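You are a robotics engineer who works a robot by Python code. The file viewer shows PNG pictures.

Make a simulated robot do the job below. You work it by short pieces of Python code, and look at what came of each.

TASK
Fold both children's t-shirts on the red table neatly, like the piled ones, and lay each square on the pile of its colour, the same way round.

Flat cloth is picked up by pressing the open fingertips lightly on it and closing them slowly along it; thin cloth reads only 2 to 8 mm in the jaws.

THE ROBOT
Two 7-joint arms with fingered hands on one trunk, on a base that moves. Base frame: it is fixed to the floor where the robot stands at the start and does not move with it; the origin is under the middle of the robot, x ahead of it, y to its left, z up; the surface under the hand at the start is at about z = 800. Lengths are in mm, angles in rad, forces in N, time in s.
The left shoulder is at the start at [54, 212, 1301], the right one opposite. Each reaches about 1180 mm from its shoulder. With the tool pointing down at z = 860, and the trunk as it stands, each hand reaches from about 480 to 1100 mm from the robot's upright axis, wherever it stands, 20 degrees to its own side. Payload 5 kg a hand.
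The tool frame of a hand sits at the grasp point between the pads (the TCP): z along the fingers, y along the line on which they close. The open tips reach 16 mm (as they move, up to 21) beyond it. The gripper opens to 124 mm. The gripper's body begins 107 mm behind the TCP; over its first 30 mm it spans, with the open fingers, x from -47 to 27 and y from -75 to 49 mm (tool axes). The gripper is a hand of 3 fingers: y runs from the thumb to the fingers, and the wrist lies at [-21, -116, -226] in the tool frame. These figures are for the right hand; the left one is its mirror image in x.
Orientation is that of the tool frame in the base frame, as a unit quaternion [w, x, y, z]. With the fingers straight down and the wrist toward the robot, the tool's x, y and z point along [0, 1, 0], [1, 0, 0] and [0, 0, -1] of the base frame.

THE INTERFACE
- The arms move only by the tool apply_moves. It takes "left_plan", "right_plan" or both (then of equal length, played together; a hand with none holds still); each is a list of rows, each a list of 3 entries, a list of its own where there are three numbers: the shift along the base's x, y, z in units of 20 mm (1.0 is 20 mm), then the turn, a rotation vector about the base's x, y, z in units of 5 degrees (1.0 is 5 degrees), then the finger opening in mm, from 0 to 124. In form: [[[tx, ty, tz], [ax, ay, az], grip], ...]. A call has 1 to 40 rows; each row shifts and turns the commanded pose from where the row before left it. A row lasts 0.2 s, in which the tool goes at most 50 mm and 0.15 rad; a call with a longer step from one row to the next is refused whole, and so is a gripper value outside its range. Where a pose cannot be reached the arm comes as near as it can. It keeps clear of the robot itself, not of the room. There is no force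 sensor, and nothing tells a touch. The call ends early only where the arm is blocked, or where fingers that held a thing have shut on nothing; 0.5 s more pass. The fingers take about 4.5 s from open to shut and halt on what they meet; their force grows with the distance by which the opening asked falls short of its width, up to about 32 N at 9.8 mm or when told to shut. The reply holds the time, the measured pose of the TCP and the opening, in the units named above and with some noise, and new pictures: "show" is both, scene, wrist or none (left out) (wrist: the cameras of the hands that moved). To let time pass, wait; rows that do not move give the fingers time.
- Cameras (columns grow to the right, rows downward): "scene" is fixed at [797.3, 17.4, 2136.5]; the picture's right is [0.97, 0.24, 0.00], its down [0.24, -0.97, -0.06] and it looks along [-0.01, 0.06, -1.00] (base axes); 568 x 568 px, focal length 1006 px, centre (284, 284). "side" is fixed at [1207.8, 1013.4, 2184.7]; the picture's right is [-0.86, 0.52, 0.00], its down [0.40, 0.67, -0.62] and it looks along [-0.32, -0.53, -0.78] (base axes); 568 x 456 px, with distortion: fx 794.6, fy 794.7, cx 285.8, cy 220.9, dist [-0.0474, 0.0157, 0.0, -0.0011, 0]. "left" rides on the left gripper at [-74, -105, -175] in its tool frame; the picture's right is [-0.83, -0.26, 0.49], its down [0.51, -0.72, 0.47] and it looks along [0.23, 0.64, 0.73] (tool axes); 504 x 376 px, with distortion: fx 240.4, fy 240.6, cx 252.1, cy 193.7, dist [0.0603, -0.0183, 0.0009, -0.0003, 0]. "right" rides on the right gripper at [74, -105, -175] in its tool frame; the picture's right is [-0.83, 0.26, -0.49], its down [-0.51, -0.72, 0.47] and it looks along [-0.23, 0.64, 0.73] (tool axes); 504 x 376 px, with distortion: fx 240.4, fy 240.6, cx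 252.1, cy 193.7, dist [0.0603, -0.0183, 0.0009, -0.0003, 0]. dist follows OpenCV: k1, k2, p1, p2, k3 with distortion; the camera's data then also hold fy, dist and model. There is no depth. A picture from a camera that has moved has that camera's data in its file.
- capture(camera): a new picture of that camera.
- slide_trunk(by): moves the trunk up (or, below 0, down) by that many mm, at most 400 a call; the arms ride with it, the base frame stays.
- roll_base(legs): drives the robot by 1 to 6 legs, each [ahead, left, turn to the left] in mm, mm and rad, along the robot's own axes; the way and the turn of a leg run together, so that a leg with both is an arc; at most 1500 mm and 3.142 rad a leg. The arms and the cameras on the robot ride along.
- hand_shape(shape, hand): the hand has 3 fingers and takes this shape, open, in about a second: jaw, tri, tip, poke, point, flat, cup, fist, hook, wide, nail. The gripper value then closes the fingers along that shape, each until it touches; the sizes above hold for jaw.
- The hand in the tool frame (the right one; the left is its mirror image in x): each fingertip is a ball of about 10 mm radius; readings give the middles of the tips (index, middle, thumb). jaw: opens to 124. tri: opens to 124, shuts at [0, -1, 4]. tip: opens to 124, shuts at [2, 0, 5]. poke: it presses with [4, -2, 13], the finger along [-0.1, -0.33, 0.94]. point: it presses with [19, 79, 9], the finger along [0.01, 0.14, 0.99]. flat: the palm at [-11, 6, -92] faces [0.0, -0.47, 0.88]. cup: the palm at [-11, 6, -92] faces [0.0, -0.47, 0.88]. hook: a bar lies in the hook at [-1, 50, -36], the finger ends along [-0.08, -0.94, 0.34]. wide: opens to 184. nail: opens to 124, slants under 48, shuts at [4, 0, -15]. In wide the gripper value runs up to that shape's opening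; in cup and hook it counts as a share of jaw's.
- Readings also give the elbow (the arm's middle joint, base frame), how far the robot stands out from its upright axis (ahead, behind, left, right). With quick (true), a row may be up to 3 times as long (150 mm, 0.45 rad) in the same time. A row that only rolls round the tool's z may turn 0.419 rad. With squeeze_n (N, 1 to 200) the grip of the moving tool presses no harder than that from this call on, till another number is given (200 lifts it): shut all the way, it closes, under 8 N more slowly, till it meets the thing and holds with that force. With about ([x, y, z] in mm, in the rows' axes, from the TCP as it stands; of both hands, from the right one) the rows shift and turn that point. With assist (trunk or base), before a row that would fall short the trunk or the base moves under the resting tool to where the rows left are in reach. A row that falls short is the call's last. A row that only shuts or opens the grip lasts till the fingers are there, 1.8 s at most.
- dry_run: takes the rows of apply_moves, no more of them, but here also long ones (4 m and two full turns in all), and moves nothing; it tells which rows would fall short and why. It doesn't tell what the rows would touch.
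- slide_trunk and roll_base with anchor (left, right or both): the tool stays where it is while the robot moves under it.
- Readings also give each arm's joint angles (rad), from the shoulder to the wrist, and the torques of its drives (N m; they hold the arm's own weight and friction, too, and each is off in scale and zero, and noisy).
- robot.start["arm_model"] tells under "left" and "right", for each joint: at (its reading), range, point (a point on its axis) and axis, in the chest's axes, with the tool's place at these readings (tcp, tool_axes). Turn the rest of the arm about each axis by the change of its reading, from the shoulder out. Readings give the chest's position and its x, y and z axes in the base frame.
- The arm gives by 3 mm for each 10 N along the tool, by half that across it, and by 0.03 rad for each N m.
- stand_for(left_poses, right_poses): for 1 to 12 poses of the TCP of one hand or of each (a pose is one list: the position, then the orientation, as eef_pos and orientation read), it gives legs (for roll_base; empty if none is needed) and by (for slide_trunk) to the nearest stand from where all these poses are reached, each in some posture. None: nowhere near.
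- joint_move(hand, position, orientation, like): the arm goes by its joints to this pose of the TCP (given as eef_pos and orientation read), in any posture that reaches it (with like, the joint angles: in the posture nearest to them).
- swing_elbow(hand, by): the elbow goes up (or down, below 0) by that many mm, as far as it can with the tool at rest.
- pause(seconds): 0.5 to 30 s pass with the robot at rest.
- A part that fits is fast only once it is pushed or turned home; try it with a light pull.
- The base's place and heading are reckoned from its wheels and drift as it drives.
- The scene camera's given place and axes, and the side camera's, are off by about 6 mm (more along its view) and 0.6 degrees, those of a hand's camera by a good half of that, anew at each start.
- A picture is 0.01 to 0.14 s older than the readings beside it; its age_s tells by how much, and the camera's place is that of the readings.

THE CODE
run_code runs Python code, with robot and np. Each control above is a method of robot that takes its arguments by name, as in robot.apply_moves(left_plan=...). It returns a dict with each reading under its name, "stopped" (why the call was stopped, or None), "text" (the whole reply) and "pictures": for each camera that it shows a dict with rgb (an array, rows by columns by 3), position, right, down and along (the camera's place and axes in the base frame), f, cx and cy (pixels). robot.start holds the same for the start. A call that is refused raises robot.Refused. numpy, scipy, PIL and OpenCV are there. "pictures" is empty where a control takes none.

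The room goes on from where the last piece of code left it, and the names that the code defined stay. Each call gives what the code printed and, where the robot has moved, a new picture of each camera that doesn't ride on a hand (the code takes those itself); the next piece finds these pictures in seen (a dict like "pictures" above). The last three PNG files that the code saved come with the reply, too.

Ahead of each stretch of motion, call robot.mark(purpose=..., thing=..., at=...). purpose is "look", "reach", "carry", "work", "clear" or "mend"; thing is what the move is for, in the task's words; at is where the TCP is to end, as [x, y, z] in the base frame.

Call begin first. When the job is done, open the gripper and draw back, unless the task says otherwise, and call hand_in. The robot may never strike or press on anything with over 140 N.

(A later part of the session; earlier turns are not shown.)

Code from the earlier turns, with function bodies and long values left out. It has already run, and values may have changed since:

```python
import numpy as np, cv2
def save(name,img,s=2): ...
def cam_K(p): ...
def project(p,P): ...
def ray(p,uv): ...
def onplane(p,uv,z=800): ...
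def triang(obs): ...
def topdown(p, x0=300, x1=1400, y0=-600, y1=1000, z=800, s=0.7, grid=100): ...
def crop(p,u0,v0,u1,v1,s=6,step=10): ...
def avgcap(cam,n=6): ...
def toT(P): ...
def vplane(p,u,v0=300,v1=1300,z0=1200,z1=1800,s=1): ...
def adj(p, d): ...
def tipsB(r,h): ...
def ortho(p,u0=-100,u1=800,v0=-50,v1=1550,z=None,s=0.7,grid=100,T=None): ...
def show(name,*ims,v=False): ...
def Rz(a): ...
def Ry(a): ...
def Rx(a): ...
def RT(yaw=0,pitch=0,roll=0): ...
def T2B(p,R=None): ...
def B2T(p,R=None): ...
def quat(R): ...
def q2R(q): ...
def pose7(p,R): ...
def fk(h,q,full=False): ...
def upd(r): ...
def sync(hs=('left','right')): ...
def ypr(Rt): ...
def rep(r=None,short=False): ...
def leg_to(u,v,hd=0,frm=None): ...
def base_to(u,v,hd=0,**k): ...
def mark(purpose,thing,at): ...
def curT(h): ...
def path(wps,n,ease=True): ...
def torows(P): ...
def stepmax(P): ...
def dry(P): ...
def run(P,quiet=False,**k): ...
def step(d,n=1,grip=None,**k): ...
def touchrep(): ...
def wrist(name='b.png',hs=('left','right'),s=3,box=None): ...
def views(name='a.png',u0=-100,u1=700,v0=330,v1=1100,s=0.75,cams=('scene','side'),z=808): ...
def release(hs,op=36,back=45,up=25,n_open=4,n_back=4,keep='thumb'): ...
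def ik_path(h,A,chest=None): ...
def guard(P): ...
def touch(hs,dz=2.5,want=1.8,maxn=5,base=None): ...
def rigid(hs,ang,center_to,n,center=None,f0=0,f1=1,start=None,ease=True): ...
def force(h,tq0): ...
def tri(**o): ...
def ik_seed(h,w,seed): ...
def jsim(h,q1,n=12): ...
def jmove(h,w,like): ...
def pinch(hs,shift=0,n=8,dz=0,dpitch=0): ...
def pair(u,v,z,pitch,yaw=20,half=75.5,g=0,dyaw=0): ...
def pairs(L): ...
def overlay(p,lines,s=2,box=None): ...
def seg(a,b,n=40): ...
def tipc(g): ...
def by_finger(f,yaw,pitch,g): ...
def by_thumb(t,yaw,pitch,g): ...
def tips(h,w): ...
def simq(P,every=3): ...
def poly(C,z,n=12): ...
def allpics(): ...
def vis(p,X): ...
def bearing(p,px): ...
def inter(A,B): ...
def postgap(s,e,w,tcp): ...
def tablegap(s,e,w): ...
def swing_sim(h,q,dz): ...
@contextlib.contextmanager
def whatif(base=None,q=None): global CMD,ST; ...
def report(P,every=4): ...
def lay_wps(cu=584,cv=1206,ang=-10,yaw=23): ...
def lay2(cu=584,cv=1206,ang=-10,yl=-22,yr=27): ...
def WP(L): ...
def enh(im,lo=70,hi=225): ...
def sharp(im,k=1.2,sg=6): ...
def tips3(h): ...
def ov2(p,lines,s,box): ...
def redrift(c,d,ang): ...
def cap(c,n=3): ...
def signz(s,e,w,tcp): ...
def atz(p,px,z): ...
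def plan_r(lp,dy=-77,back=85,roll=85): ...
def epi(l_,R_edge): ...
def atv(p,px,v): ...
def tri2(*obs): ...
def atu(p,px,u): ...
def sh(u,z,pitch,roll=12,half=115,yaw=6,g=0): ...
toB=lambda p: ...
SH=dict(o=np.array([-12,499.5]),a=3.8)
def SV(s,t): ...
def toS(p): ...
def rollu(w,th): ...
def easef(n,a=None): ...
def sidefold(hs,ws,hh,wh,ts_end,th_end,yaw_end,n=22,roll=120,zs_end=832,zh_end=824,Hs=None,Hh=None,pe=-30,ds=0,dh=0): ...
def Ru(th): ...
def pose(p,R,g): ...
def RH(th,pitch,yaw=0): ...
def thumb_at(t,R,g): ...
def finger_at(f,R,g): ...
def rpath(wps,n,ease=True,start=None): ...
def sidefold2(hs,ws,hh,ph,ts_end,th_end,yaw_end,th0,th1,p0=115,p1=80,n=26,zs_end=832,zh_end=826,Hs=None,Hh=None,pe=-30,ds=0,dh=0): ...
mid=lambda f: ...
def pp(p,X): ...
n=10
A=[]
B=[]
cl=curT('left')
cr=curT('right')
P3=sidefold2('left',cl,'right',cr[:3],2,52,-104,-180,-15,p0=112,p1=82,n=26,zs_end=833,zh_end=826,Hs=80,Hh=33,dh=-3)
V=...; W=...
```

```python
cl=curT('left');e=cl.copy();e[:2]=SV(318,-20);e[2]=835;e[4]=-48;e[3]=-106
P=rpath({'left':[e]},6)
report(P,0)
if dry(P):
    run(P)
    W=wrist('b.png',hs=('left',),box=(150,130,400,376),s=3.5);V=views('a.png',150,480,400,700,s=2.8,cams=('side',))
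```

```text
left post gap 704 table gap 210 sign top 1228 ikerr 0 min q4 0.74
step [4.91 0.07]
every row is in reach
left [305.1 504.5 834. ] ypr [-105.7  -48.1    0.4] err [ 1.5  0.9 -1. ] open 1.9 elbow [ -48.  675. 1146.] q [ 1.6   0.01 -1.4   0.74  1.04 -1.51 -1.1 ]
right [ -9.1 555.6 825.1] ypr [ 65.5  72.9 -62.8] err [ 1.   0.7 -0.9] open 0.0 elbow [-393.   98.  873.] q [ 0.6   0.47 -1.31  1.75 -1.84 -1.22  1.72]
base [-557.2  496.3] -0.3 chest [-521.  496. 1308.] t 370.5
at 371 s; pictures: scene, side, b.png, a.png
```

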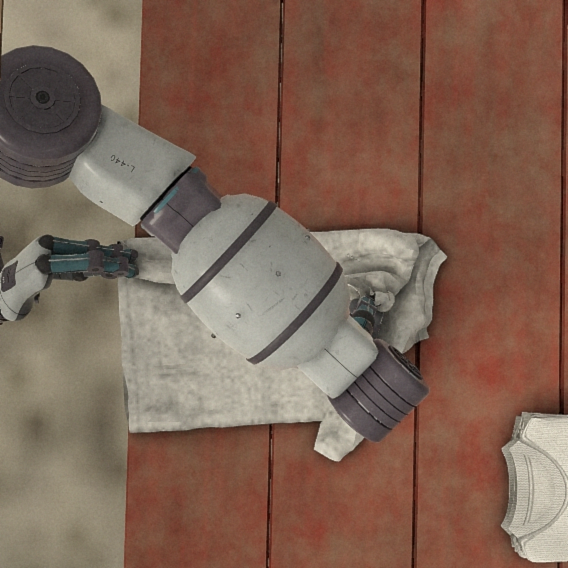

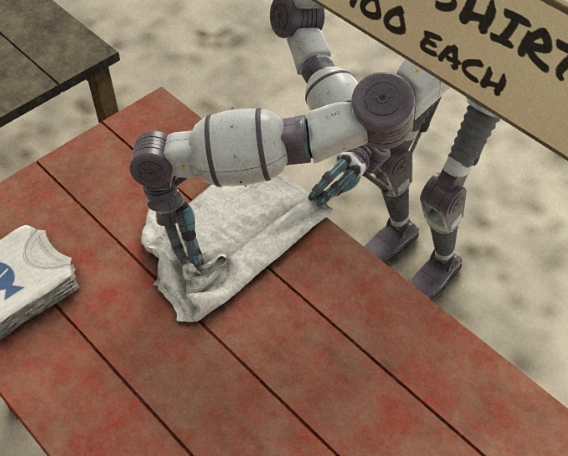

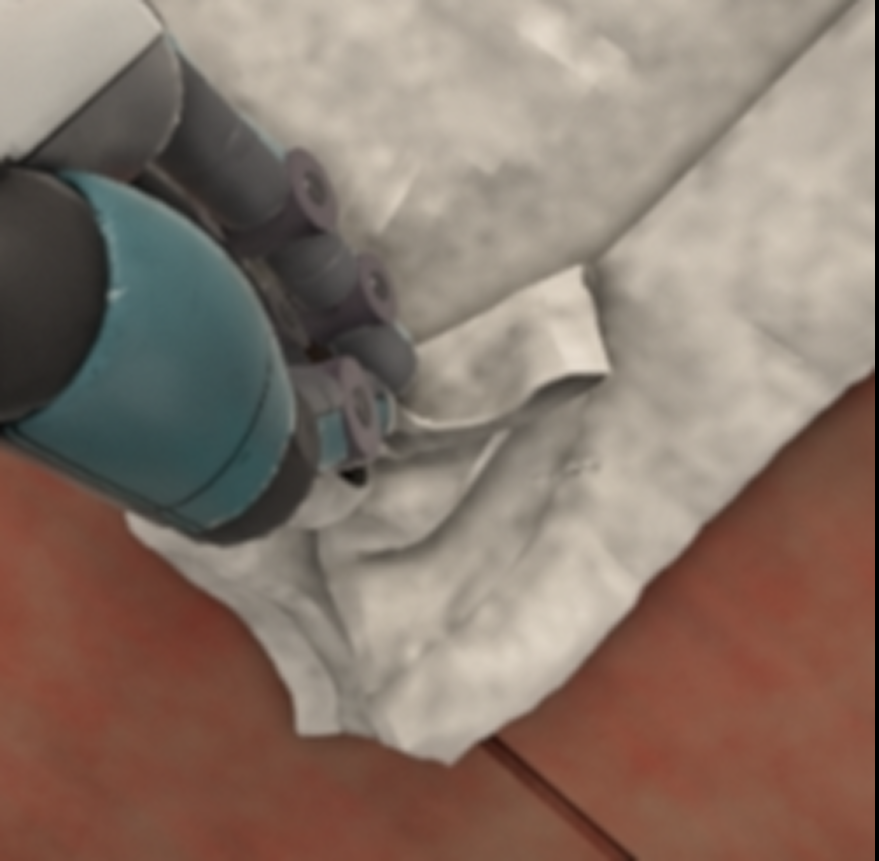

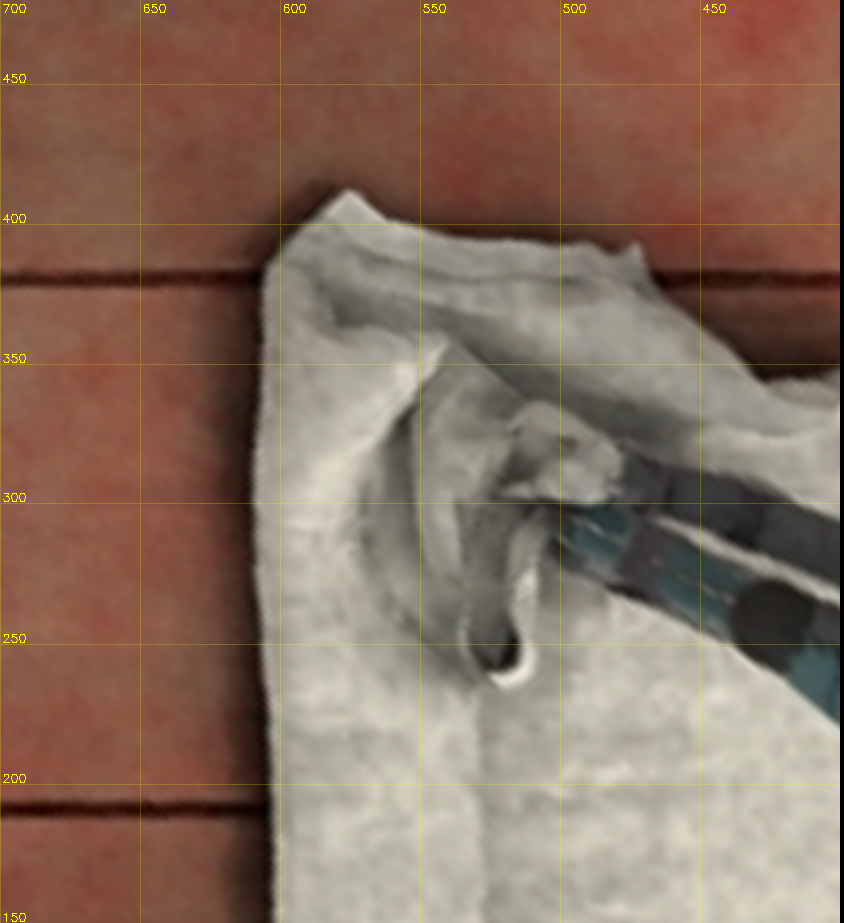

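```python
cl=curT('left');cr=curT('right')
f0=tips('left',cl)[:2].mean(0);print(f0)
d=np.array([np.cos(np.radians(-106)),np.sin(np.radians(-106)),0])
A=[by_finger(f0+d*x+[0,0,z],-106,-48,g) for x,z,g in [(0,0,7),(1,0,14),(3,0,20),(7,0,24),(16,0,24),(28,3,24),(40,14,24),(50,32,26),(55,50,28),(56,58,30)]]
R=RT(*cr[3:6]);t0=tips('right',cr)[2]
B=[thumb_at(t0+np.array([x,0,z]),R,g) for x,z,g in [(0,0,7),(0,0,14),(0,0,20),(-2,0,25),(-8,0,28),(-18,0,30),(-32,0,32),(-46,2,34),(-56,6,36),(-60,8,38)]]
P={'left':np.array(A),'right':np.array(B)};print(stepmax(P));report(P,0)
mark('clear','left side of the white t-shirt',A[-1][:3])
if dry(P):
    run(P)
    W=wrist('b.png',hs=('left',),box=(150,130,504,376),s=3.5);V=views('a.png',-100,480,270,750,s=1.8)
```

```text
[306.35 499.5  824.4 ]
(np.float64(20.937301678822166), np.float64(3.839238513782843e-16))
left post gap 768 table gap 212 sign top 1257 ikerr 0 min q4 0.72
right post gap 908 table gap 190 sign top 907 ikerr 0 min q4 1.76
step [20.937  0.   ]
every row is in reach
left [295.6 458.  902.4] ypr [-105.9  -48.     0.3] err [ 1.  -0.3 -1.8] open 30.2 elbow [ -38.  659. 1185.] q [ 1.68 -0.02 -1.43  0.78  1.12 -1.58 -1.04]
right [-66.6 560.5 851.1] ypr [ 65.2  72.9 -62.6] err [ 1.2  0.5 -1.1] open 36.8 elbow [-420.   86.  872.] q [ 0.54  0.5  -1.34  1.87 -1.87 -1.24  1.63]
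base [-557.2  496.4] -0.3 chest [-521.  496. 1309.] t 373.0
at 373 s; pictures: scene, side, b.png, a.png
```

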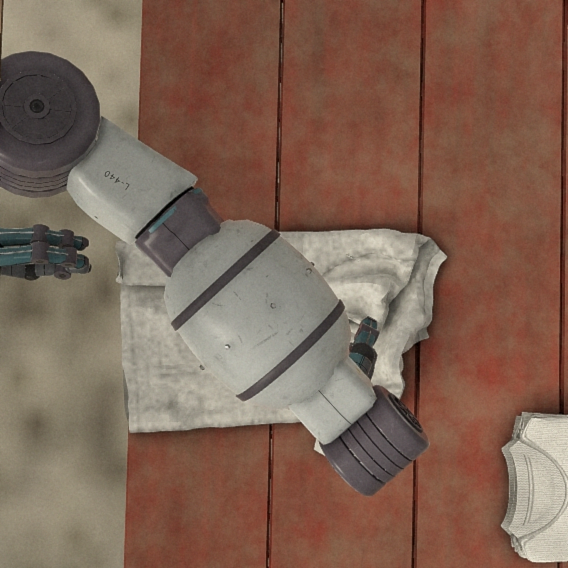

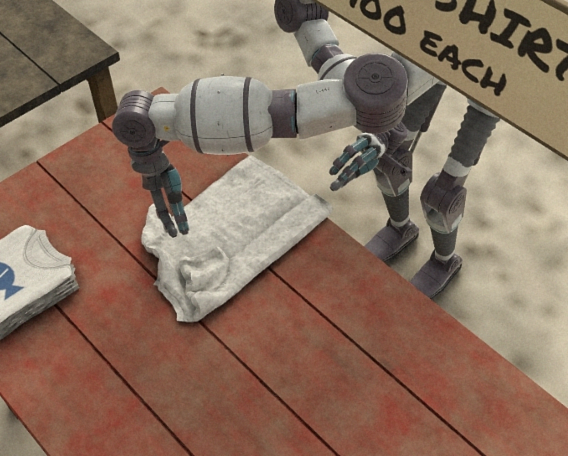

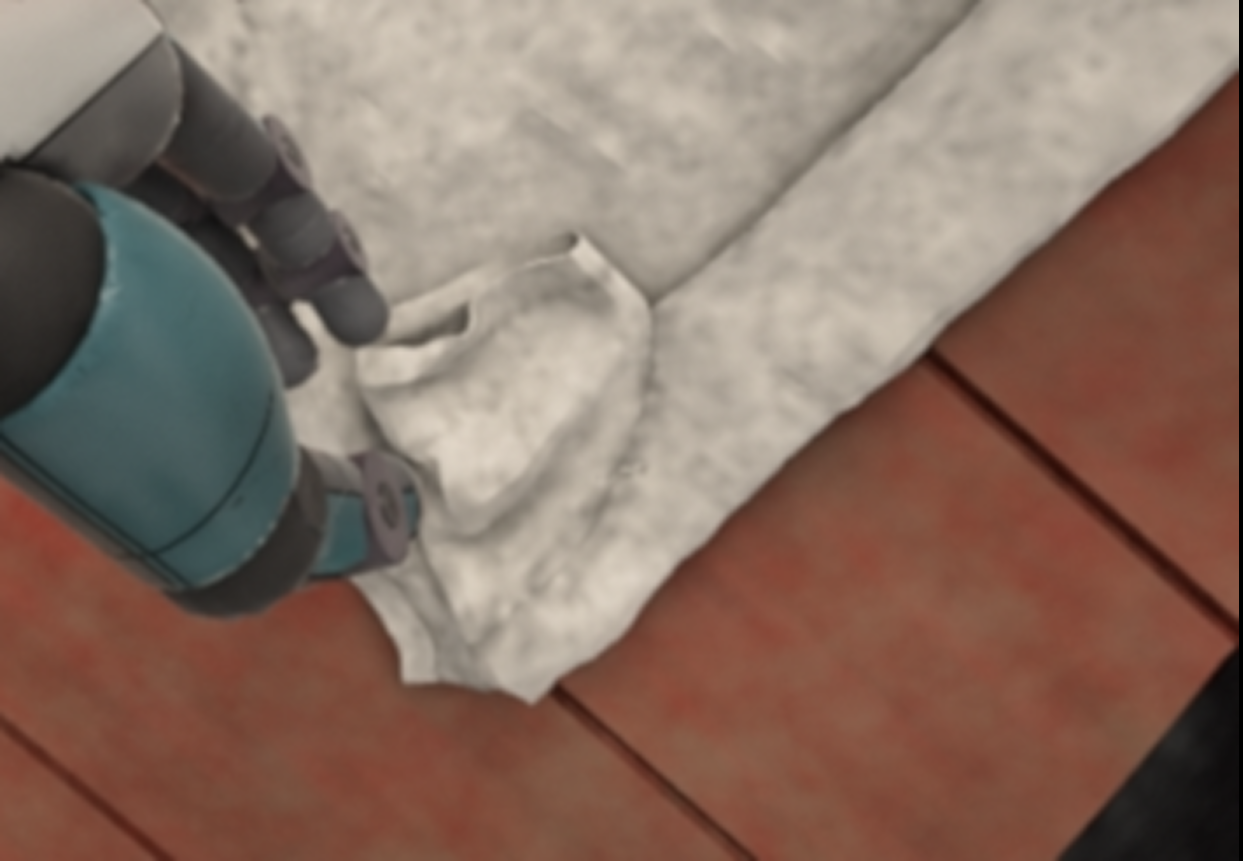

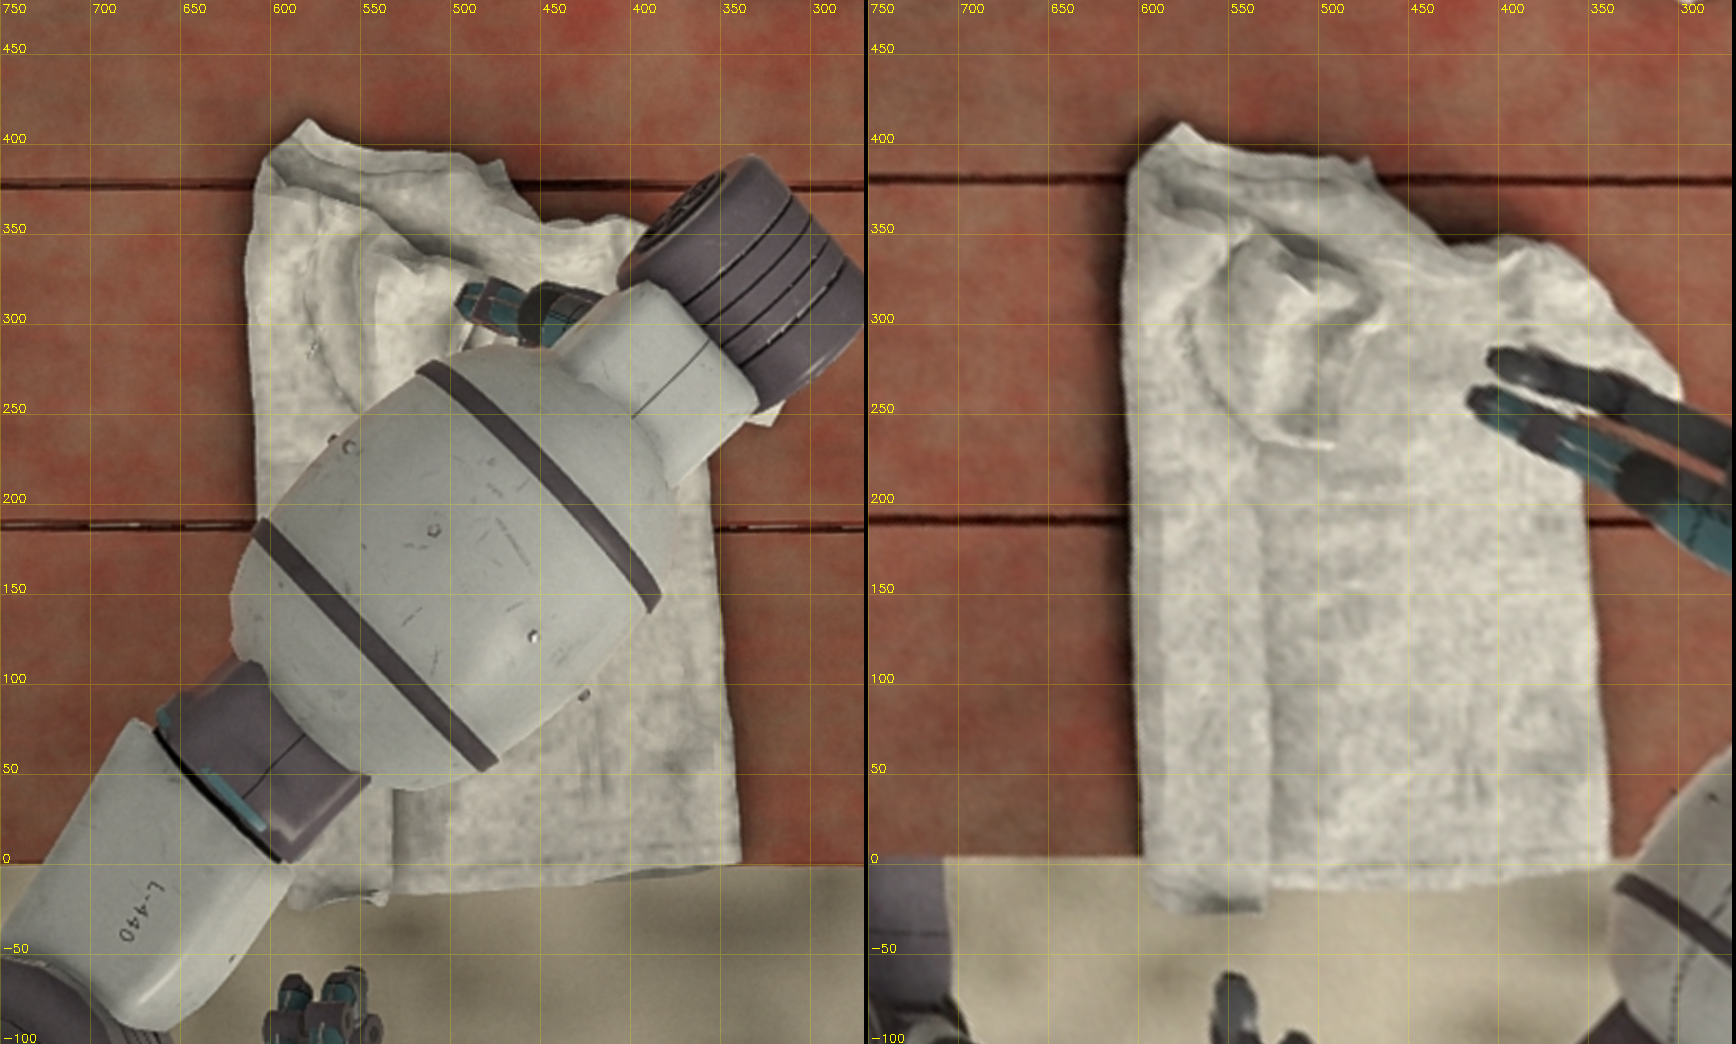

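```python
Vs=cap('side',8);Vc=cap('scene',8);Wl=cap('left',5)
show('a.png',crop(enh(sharp(Vs['rgb']),40,230),125,185,215,330,s=7),crop(enh(sharp(Vc['rgb']),40,230),350,220,470,410,s=5))
show('b.png',crop(Wl,0,0,504,376,s=2.5,step=20))
```

```text
at 373 s; pictures: a.png, b.png
```

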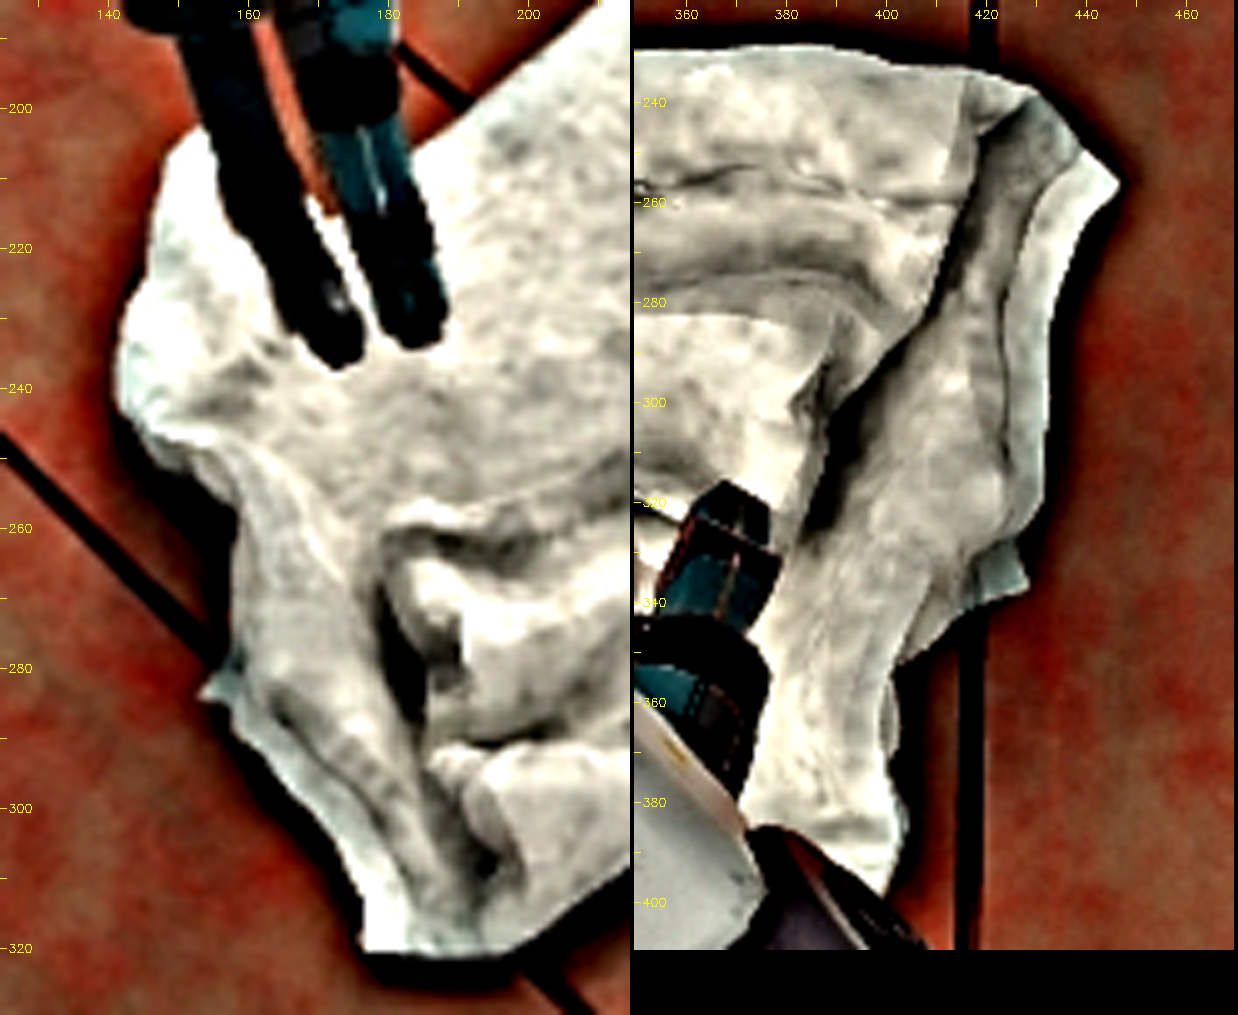

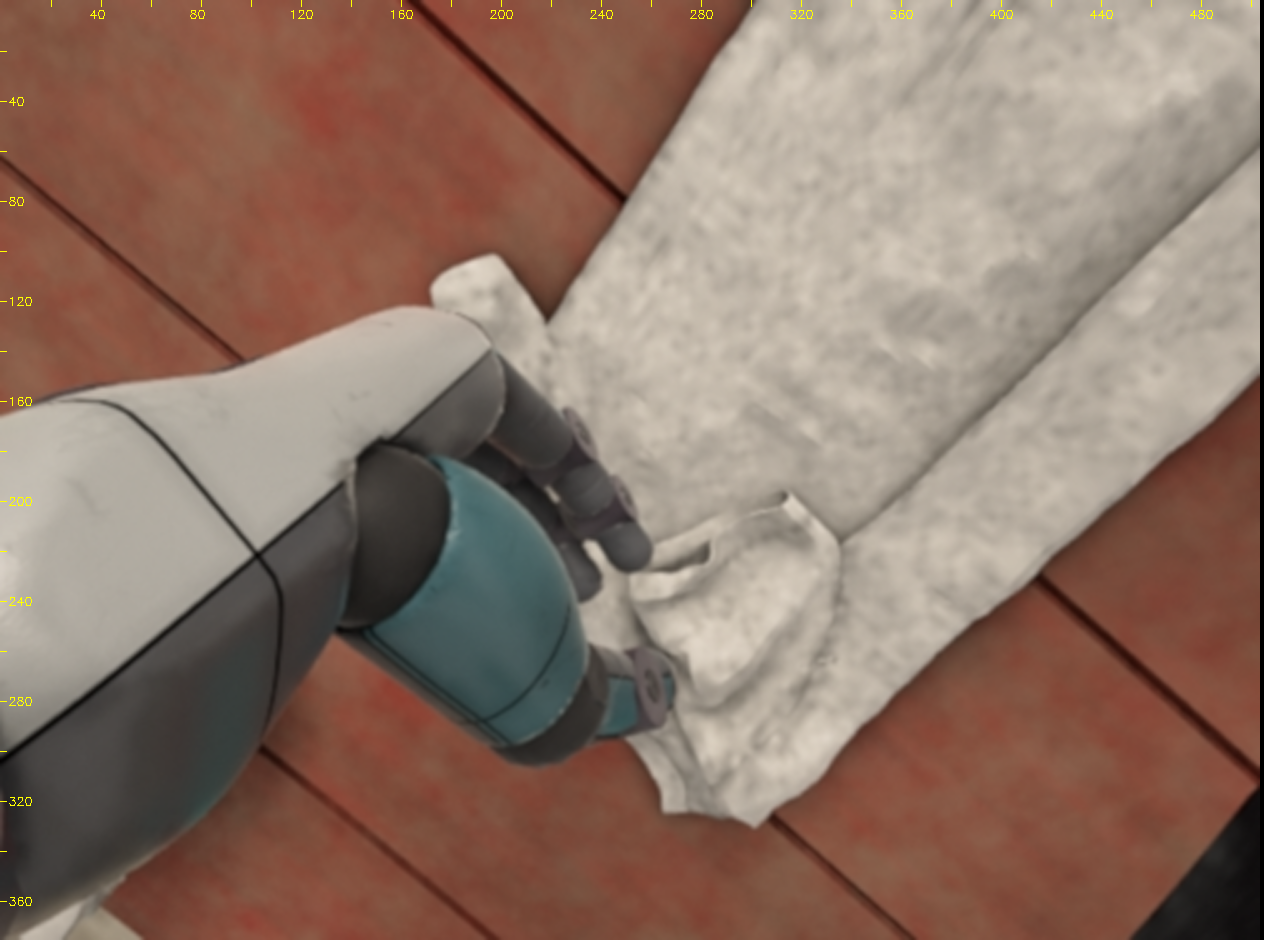

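```python
def sweep(pa,pb,u0,u1,v0,v1,zs,s=1.0,win=9):
    C=[]
    for z in zs:
        I=[]
        for p in (pa,pb):
            g=ortho(p,u0,u1,v0,v1,z=z,s=s,grid=0).astype(np.float32)[...,1]
            g=cv2.GaussianBlur(g,(0,0),1.2*s)-cv2.GaussianBlur(g,(0,0),5*s);I.append(g)
        G=lambda x:cv2.GaussianBlur(x,(0,0),win*s)
        C.append(G(I[0]*I[1])/np.sqrt(G(I[0]**2)*G(I[1]**2)+1e-3))
    C=np.array(C);return np.array(zs)[C.argmax(0)],C.max(0)
zs=np.arange(798,850,1.5)
Z,Cf=sweep(Vc,Vs,200,430,380,640,zs,win=7)
print('     ',*['%4d'%v for v in range(620,389,-15)])
for u in range(400,199,-10):
    print('%4d '%u,*[('%4d'%(Z[min(430-u,229),640-v]-802) if Cf[min(430-u,229),640-v]>0.45 else '   .') for v in range(620,389,-15)])
show('a.png',*[ortho(p,250,430,330,560,z=z,s=2.7,grid=50) for p,z in ((Vc,815),(Vs,808),(Vs,828))])
```

```text
620  605  590  575  560  545  530  515  500  485  470  455  440  425  410  395
 400     8    9    9   11    8    8    9   11   12    6    5    2   -1   -1    0    0
 390     8    9    9    9    8    8    9   11   12    6    5    2   -1   -1   -1   -1
 380     8    9   11   14   12   11   12   14    .    .    5    0   -1   -1   -1   -1
 370     9    9   33   29   24   17   21   21   30    .    6   32   -1   -1   -1   -1
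 360    11   11   44   45    .   18   20   17    0   35   33   35   35   29   27   30
 350    14   12    .   45   18   18   20   11   11   15   38   36   35   29   42    .
 340    15   15    .    .   17   17   20   12   11   12   12   36   33    .    .    .
 330    14   15    .    .   15    .   30   27   26    .    .    8   12    .    .    .
 320    12   12   24   15   12   32   32   27   24    .    .    8    9    6    .    .
 310    11   12   17   14   12    .   30   18   23    .    .    .    8    .    .    .
 300    11   11   15   14   12    9   26    .    .    .    .    .    .    .    .    .
 290    11   11   14   12   11   23   23    .    .    .    .    .    .    .    .    .
 280     9    9   14   11   11   18   26    .    .    .    .    .    .    .    .    .
 270     9   11   17   11   11   17   27   26    .    .    .    .   42    .    .    .
 260     9   11   18   14   11   17    .    .    .    .    .    .    .    .    .    .
 250     9    9    8   18   11    .    .    .    .    .    .    .    .    .    .    .
 240     9    9   21   23    .    .    .    .    .    .    .    .    .    .    .    .
 230    11   11   20   23    .    .    .    .    .    .    .    .    .    .    .    .
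 220    11   11    .    .    .    .    .    .    .    .    .    .    .    .    .    .
 210    11   11    .   45    .    .    .    .    .    .    .    .    .    .    .    .
 200    11   11   42   44   17    .    .    .    .    .    .    .    .   -2    .    .
at 373 s; pictures: a.png
```

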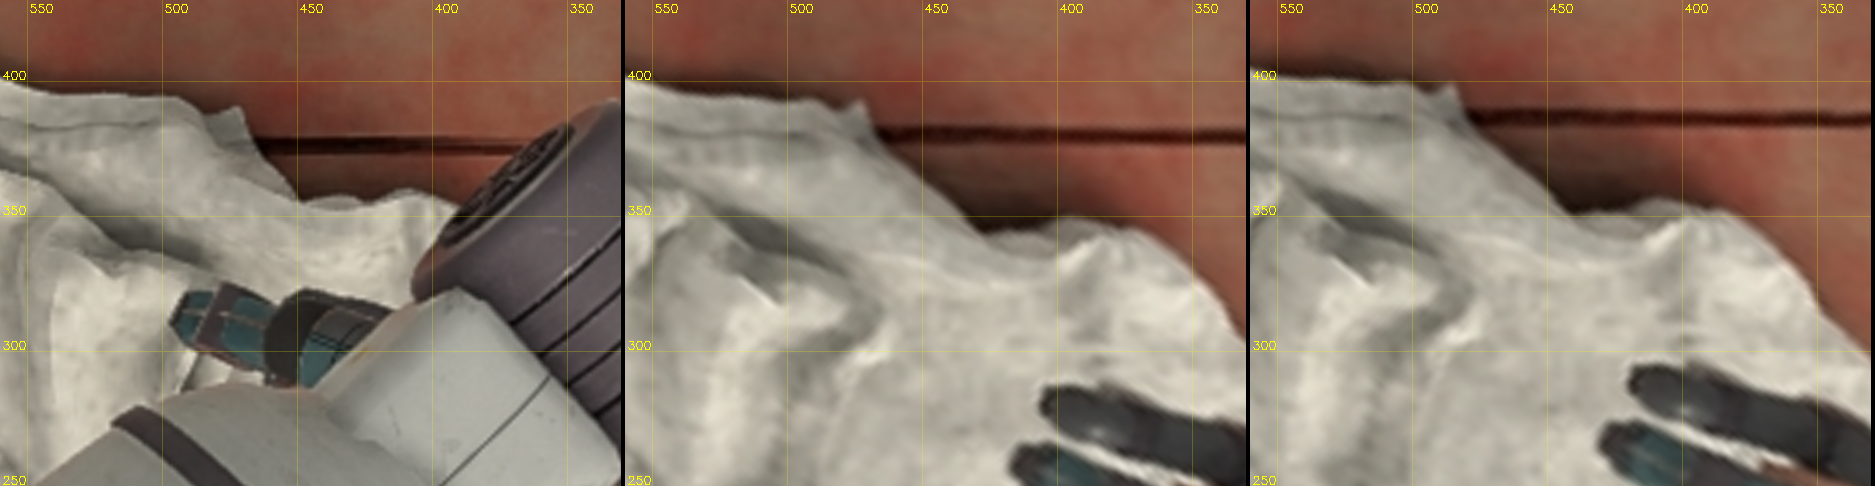

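```python
def armgap(P):
    "least distance between the two arms' centre lines (elbow-wrist-tcp, camera)"
    o={h:ik_path(h,P[h]) for h in P};g=[]
    for i in range(len(P['left'])):
        S={}
        for h in P:
            s,e,w,q,er=o[h][i];a=P[h][i];cam=a[:3]+RT(*a[3:6])@np.array([74 if h=='right' else -74,-105,-175])
            S[h]=np.vstack([np.linspace(s,e,8),np.linspace(e,w,8),np.linspace(w,a[:3],8),cam])
        g.append(np.linalg.norm(S['left'][:,None]-S['right'][None],axis=2).min())
    return np.round(g)
Lpre=thumb_at((20,366,850),RH(180,115),56)
Rhov=[262,322,905,55,0,0,44]
wl=[[215,462,895,-125,-55,0,36],[95,425,865,-155,-62,0,48],Lpre]
wr=[pose([-70,380,880],RT(20,55,-20),40),pose([70,250,915],RT(30,28,0),42),Rhov]
P1=rpath({'left':wl,'right':wr},22);print(stepmax(P1));print(np.round(Lpre,1),tips('left',Lpre))
report(P1,3);print(armgap(P1))
print('min tip z',min(t[2] for w in P1['left'] for t in tips('left',w) if t[0]>-25))
```

```text
(np.float64(34.95130090547967), np.float64(0.0976019578209881))
[ 3.000e-01  3.647e+02  8.162e+02 -1.762e+02 -6.500e+01  0.000e+00
  5.600e+01] [[-12.2 372.4 779.8]
 [-10.1 348.  779.6]
 [ 20.  366.  850. ]]
left post gap 664 table gap 194 sign top 1265 ikerr 0 min q4 0.81
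   0 [ 292.  459.  904. -107.  -48.] q [ 1.68 -0.01 -1.43  0.81  1.12 -1.59 -1.03] el [ -38.  664. 1185.]
   3 [ 260.  461.  901. -114.  -51.] q [ 1.66  0.08 -1.48  1.05  1.09 -1.62 -1.02] el [ -38.  705. 1175.]
   6 [ 218.  462.  895. -124.  -55.] q [ 1.65  0.15 -1.54  1.29  1.04 -1.65 -1.02] el [ -42.  740. 1168.]
   9 [ 167.  453.  886. -137.  -58.] q [ 1.64  0.21 -1.61  1.53  0.97 -1.64 -1.04] el [ -46.  770. 1162.]
   12 [ 113.  433.  871. -150.  -61.] q [ 1.63  0.23 -1.7   1.72  0.88 -1.62 -1.07] el [ -50.  779. 1156.]
   15 [  66.  411.  853. -161.  -63.] q [ 1.62  0.22 -1.77  1.84  0.79 -1.6  -1.1 ] el [ -52.  777. 1147.]
   18 [  23.  383.  831. -170.  -64.] q [ 1.6   0.19 -1.85  1.91  0.7  -1.57 -1.13] el [ -55.  763. 1134.]
   21 [   0.  365.  816. -176.  -65.] q [ 1.59  0.17 -1.89  1.93  0.65 -1.55 -1.15] el [ -57.  751. 1126.]
   21 [   0.  365.  816. -176.  -65.] q [ 1.59  0.17 -1.89  1.93  0.65 -1.55 -1.15] el [ -57.  751. 1126.]
right post gap 915 table gap 221 sign top 965 ikerr 0 min q4 1.44
   0 [-68. 553. 853.  63.  73.] q [ 0.53  0.51 -1.34  1.9  -1.85 -1.24  1.62] el [-424.   79.  875.]
   3 [-70. 467. 865.  36.  66.] q [ 0.47  0.69 -1.26  2.11 -1.62 -1.2   1.55] el [-452.    7.  913.]
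   6 [-70. 384. 879.  21.  56.] q [ 0.43  0.87 -1.16  2.31 -1.3  -1.19  1.47] el [-468.  -60.  969.]
   9 [-35. 309. 898.  23.  44.] q [ 0.55  1.18 -1.06  2.4  -0.87 -0.92  1.57] el [-450. -147. 1098.]
   12 [ 43. 255. 913.  28.  32.] q [ 0.85  1.33 -1.06  2.25 -0.26 -0.47  1.4 ] el [-422. -173. 1181.]
   15 [119. 255. 915.  38.  20.] q [ 1.54  1.23 -1.59  2.02  0.76 -0.33  0.56] el [-329. -156. 1226.]
   18 [206. 286. 911.  49.   7.] q [ 1.89  0.96 -1.9   1.69  1.62 -0.45 -0.19] el [-202.  -89. 1277.]
   21 [262. 322. 905.  55.  -0.] q [ 1.88  0.76 -1.84  1.44  1.85 -0.64 -0.45] el [-135.  -22. 1269.]
   21 [262. 322. 905.  55.  -0.] q [ 1.88  0.76 -1.84  1.44  1.85 -0.64 -0.45] el [-135.  -22. 1269.]
[341. 341. 341. 327. 308. 290. 276. 261. 242. 210. 180. 158. 149. 148.
 134. 125. 139. 167. 205. 246. 272. 280.]
min tip z 779.6
at 373 s; pictures: none, as the robot has not moved
```

```python
Lpre=thumb_at((18,366,848),RH(180,122),70)
wl=[[285,462,895,-110,-49,0,34],[225,468,888,-122,-52,0,42],[110,440,865,-150,-57,0,58],Lpre]
wr=[pose([-65,400,890],RT(5,38,-8),40),pose([20,270,915],RT(0,8,0),42),pose([160,250,915],RT(22,0,0),44),Rhov]
P1=rpath({'left':wl,'right':wr},25);print(stepmax(P1));print(np.round(Lpre,1),tips('left',Lpre))
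report(P1,3);print(armgap(P1))
def edgegap(h,A):
    g=1e9
    for w in A:
        for t in tips(h,w): g=min(g,np.hypot(max(0,-t[0]),max(0,t[2]-802,772-t[2]))-10)
    return round(g,1)
print(edgegap('left',P1['left']),edgegap('right',P1['right']));dry(P1)
```

```text
(np.float64(36.43567489088381), np.float64(0.1068206495106721))
[  -9.4  364.2  810.9 -176.2  -58.     0.    70. ] [[-29.9 371.3 770.4]
 [-27.9 346.9 770.1]
 [ 18.  366.  848. ]]
left post gap 650 table gap 195 sign top 1265 ikerr 0 min q4 0.79
   0 [ 295.  458.  904. -106.  -48.] q [ 1.68 -0.02 -1.43  0.79  1.12 -1.59 -1.04] el [ -38.  660. 1185.]
   3 [ 293.  459.  901. -107.  -48.] q [ 1.68 -0.01 -1.44  0.81  1.12 -1.59 -1.05] el [ -38.  664. 1183.]
   6 [ 289.  461.  897. -109.  -49.] q [ 1.67  0.01 -1.45  0.85  1.11 -1.59 -1.05] el [ -39.  672. 1180.]
   9 [ 277.  464.  893. -113.  -50.] q [ 1.66  0.05 -1.47  0.95  1.1  -1.59 -1.06] el [ -39.  691. 1175.]
   12 [ 237.  468.  889. -120.  -52.] q [ 1.64  0.14 -1.5   1.19  1.07 -1.62 -1.03] el [ -42.  734. 1166.]
   15 [ 173.  459.  879. -135.  -54.] q [ 1.63  0.22 -1.58  1.5   1.   -1.62 -1.07] el [ -49.  776. 1157.]
   18 [  95.  434.  860. -153.  -57.] q [ 1.61  0.26 -1.68  1.76  0.91 -1.6  -1.12] el [ -55.  793. 1147.]
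   21 [  28.  394.  832. -168.  -58.] q [ 1.58  0.23 -1.77  1.88  0.81 -1.56 -1.17] el [ -59.  781. 1130.]
   24 [  -9.  364.  811. -176.  -58.] q [ 1.56  0.19 -1.83  1.92  0.76 -1.53 -1.22] el [ -62.  762. 1117.]
   24 [  -9.  364.  811. -176.  -58.] q [ 1.56  0.19 -1.83  1.92  0.76 -1.53 -1.22] el [ -62.  762. 1117.]
right post gap 912 table gap 210 sign top 1028 ikerr 0 min q4 1.44
   0 [-68. 556. 853.  61.  73.] q [ 0.53  0.51 -1.34  1.9  -1.85 -1.23  1.62] el [-424.   82.  873.]
   3 [-67. 505. 866.  27.  63.] q [ 0.46  0.59 -1.23  2.12 -1.53 -1.18  1.44] el [-456.   47.  887.]
   6 [-66. 439. 882.  10.  47.] q [ 0.42  0.68 -1.09  2.34 -1.08 -1.24  1.23] el [-468.    8.  911.]
   9 [-55. 362. 898.   3.  30.] q [ 0.47  0.82 -0.9   2.5  -0.51 -1.36  1.12] el [-446.  -48.  960.]
   12 [  4. 279. 914.   0.  12.] q [ 0.66  1.   -0.69  2.41  0.22 -1.34  1.06] el [-398. -106. 1042.]
   15 [ 88. 256. 915.  11.   4.] q [ 0.87  0.98 -0.7   2.15  0.62 -1.21  0.72] el [-344. -102. 1065.]
   18 [175. 251. 915.  26.  -0.] q [ 1.07  0.89 -0.76  1.84  0.94 -1.13  0.26] el [-277.  -72. 1074.]
   21 [235. 286. 910.  44.  -0.] q [ 1.21  0.75 -0.82  1.58  1.18 -1.12 -0.21] el [-215.  -25. 1074.]
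   24 [262. 322. 905.  55.  -0.] q [ 1.27  0.65 -0.85  1.44  1.29 -1.15 -0.45] el [-178.   14. 1075.]
   24 [262. 322. 905.  55.  -0.] q [ 1.27  0.65 -0.85  1.44  1.29 -1.15 -0.45] el [-178.   14. 1075.]
[340. 339. 337. 336. 335. 337. 338. 331. 325. 312. 295. 280. 267. 244.
 209. 157.  97.  76. 103. 141. 178. 215. 247. 268. 275.]
-10.0 61.9
step [36.436  0.107]
every row is in reach
at 373 s; pictures: scene, side
```

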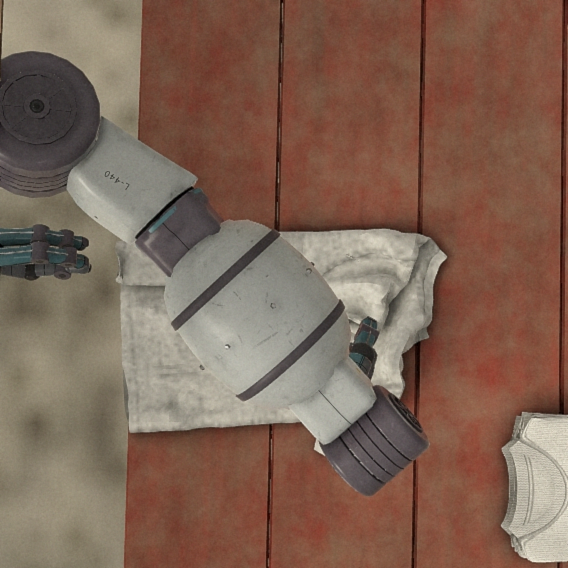

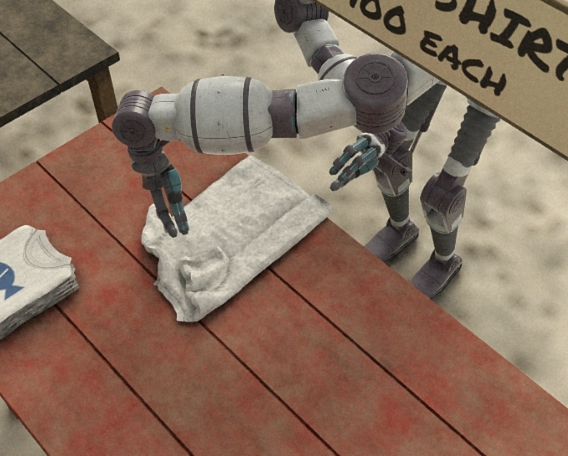

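```python
wl=[[215,505,890,-115,-50,0,34],[95,530,882,-138,-55,0,42],[-25,470,868,-163,-58,0,58],Lpre]
wr=[pose([-65,400,890],RT(5,38,-8),40),pose([20,265,915],RT(2,8,0),42),pose([165,250,915],RT(26,0,0),44),Rhov]
P1=rpath({'left':wl,'right':wr},25);print(stepmax(P1))
report(P1,5);ag=armgap(P1);print(ag)
eg=edgegap('left',P1['left']);print(eg,edgegap('right',P1['right']), 'min tip z',min(t[2] for w in P1['left'] for t in tips('left',w) if t[0]>-25))
if ag.min()>150 and eg>12 and guard(P1) and dry(P1):
    mark('reach','right sleeve and right hem corner of the white t-shirt',Lpre[:3])
    run(P1)
    V=views('a.png',-100,480,230,700,s=1.8)
    W=wrist('b.png',box=(0,0,504,376),s=1.9)
```

```text
(np.float64(36.99519839663812), np.float64(0.10219195040982577))
left post gap 570 table gap 194 sign top 1265 ikerr 0 min q4 0.80
   0 [ 294.  460.  904. -106.  -48.] q [ 1.68 -0.01 -1.43  0.8   1.12 -1.59 -1.04] el [ -38.  662. 1185.]
   5 [ 256.  488.  895. -111.  -49.] q [ 1.65  0.13 -1.46  1.09  1.1  -1.62 -0.99] el [ -41.  732. 1169.]
   10 [ 177.  517.  887. -123.  -52.] q [ 1.62  0.31 -1.52  1.5   1.06 -1.65 -0.96] el [ -57.  815. 1157.]
   15 [  40.  517.  878. -147.  -56.] q [ 1.6   0.43 -1.66  1.99  0.91 -1.68 -0.99] el [ -78.  873. 1148.]
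   20 [ -24.  429.  850. -169.  -58.] q [ 1.57  0.3  -1.78  2.06  0.78 -1.63 -1.11] el [ -67.  814. 1129.]
   24 [  -9.  364.  811. -176.  -58.] q [ 1.55  0.19 -1.82  1.92  0.75 -1.53 -1.23] el [ -63.  763. 1113.]
right post gap 912 table gap 213 sign top 1009 ikerr 0 min q4 1.44
   0 [-68. 556. 853.  61.  73.] q [ 0.53  0.51 -1.34  1.9  -1.85 -1.23  1.62] el [-424.   83.  873.]
   5 [-67. 467. 876.  15.  54.] q [ 0.42  0.64 -1.15  2.26 -1.27 -1.2   1.31] el [-467.   24.  900.]
   10 [-47. 341. 902.   3.  27.] q [ 0.5   0.89 -0.85  2.51 -0.36 -1.34  1.12] el [-438.  -70.  984.]
   15 [ 72. 256. 915.  11.   5.] q [ 0.85  1.02 -0.71  2.2   0.6  -1.18  0.76] el [-355. -112. 1075.]
   20 [215. 267. 912.  39.  -0.] q [ 1.18  0.82 -0.83  1.67  1.13 -1.09 -0.07] el [-238.  -49. 1081.]
   24 [262. 322. 905.  55.  -0.] q [ 1.28  0.66 -0.87  1.44  1.3  -1.14 -0.45] el [-177.   12. 1079.]
[340. 340. 337. 336. 330. 314. 299. 287. 278. 269. 259. 244. 236. 184.
 145. 129. 153. 197. 229. 244. 255. 264. 270. 274. 275.]
18.0 61.9 min tip z 842.5
at 373 s; pictures: none, as the robot has not moved
```

```python
wl=[[225,505,890,-114,-50,0,34],[110,540,882,-136,-55,0,42],[-25,478,868,-163,-58,0,58],Lpre]
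wr=[pose([-62,395,890],RT(5,38,-8),40),pose([35,245,915],RT(4,8,0),42),pose([180,240,915],RT(28,0,0),44),Rhov]
P1=rpath({'left':wl,'right':wr},25);print(stepmax(P1))
report(P1,0);ag=armgap(P1);print(ag)
eg=edgegap('left',P1['left']);print(eg,edgegap('right',P1['right']), 'min tip z',min(t[2] for w in P1['left'] for t in tips('left',w) if t[0]>-25))
if ag.min()>150 and eg>12 and guard(P1) and dry(P1):
    mark('reach','right sleeve and right hem corner of the white t-shirt',Lpre[:3])
    run(P1)
    V=views('a.png',-100,480,230,700,s=1.8)
    W=wrist('b.png',box=(0,0,504,376),s=1.9)
```

```text
(np.float64(41.23136169935813), np.float64(0.10265437320847388))
left post gap 563 table gap 193 sign top 1265 ikerr 0 min q4 0.80
right post gap 912 table gap 217 sign top 1008 ikerr 0 min q4 1.44
[340. 340. 336. 336. 332. 317. 303. 291. 283. 277. 275. 265. 262. 220.
 180. 156. 168. 209. 246. 262. 269. 272. 274. 275. 275.]
18.0 61.9 min tip z 839.2
 guard left top under sign 1265 elbow end [ -64.  763. 1112.] min elbow z 1112 ik err 0
 guard right top under sign 1008 elbow end [-176.    8. 1085.] min elbow z 873 ik err 0
step [41.231  0.103]
every row is in reach
left [ -7.7 364.  810.1] ypr [-176.4  -58.3   -0.2] err [ 1.7 -0.2 -0.8] open 69.6 elbow [ -65.  762. 1111.] q [ 1.55  0.19 -1.82  1.92  0.74 -1.54 -1.23]
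right [262.9 321.6 904.6] ypr [55.2 -0.4  0.2] err [ 0.9 -0.4 -0.4] open 43.8 elbow [-175.   11. 1083.] q [ 1.3   0.66 -0.9   1.43  1.31 -1.13 -0.45]
base [-557.3  496.3] -0.3 chest [-521.  496. 1308.] t 378.5
at 379 s; pictures: scene, side, a.png, b.png
```

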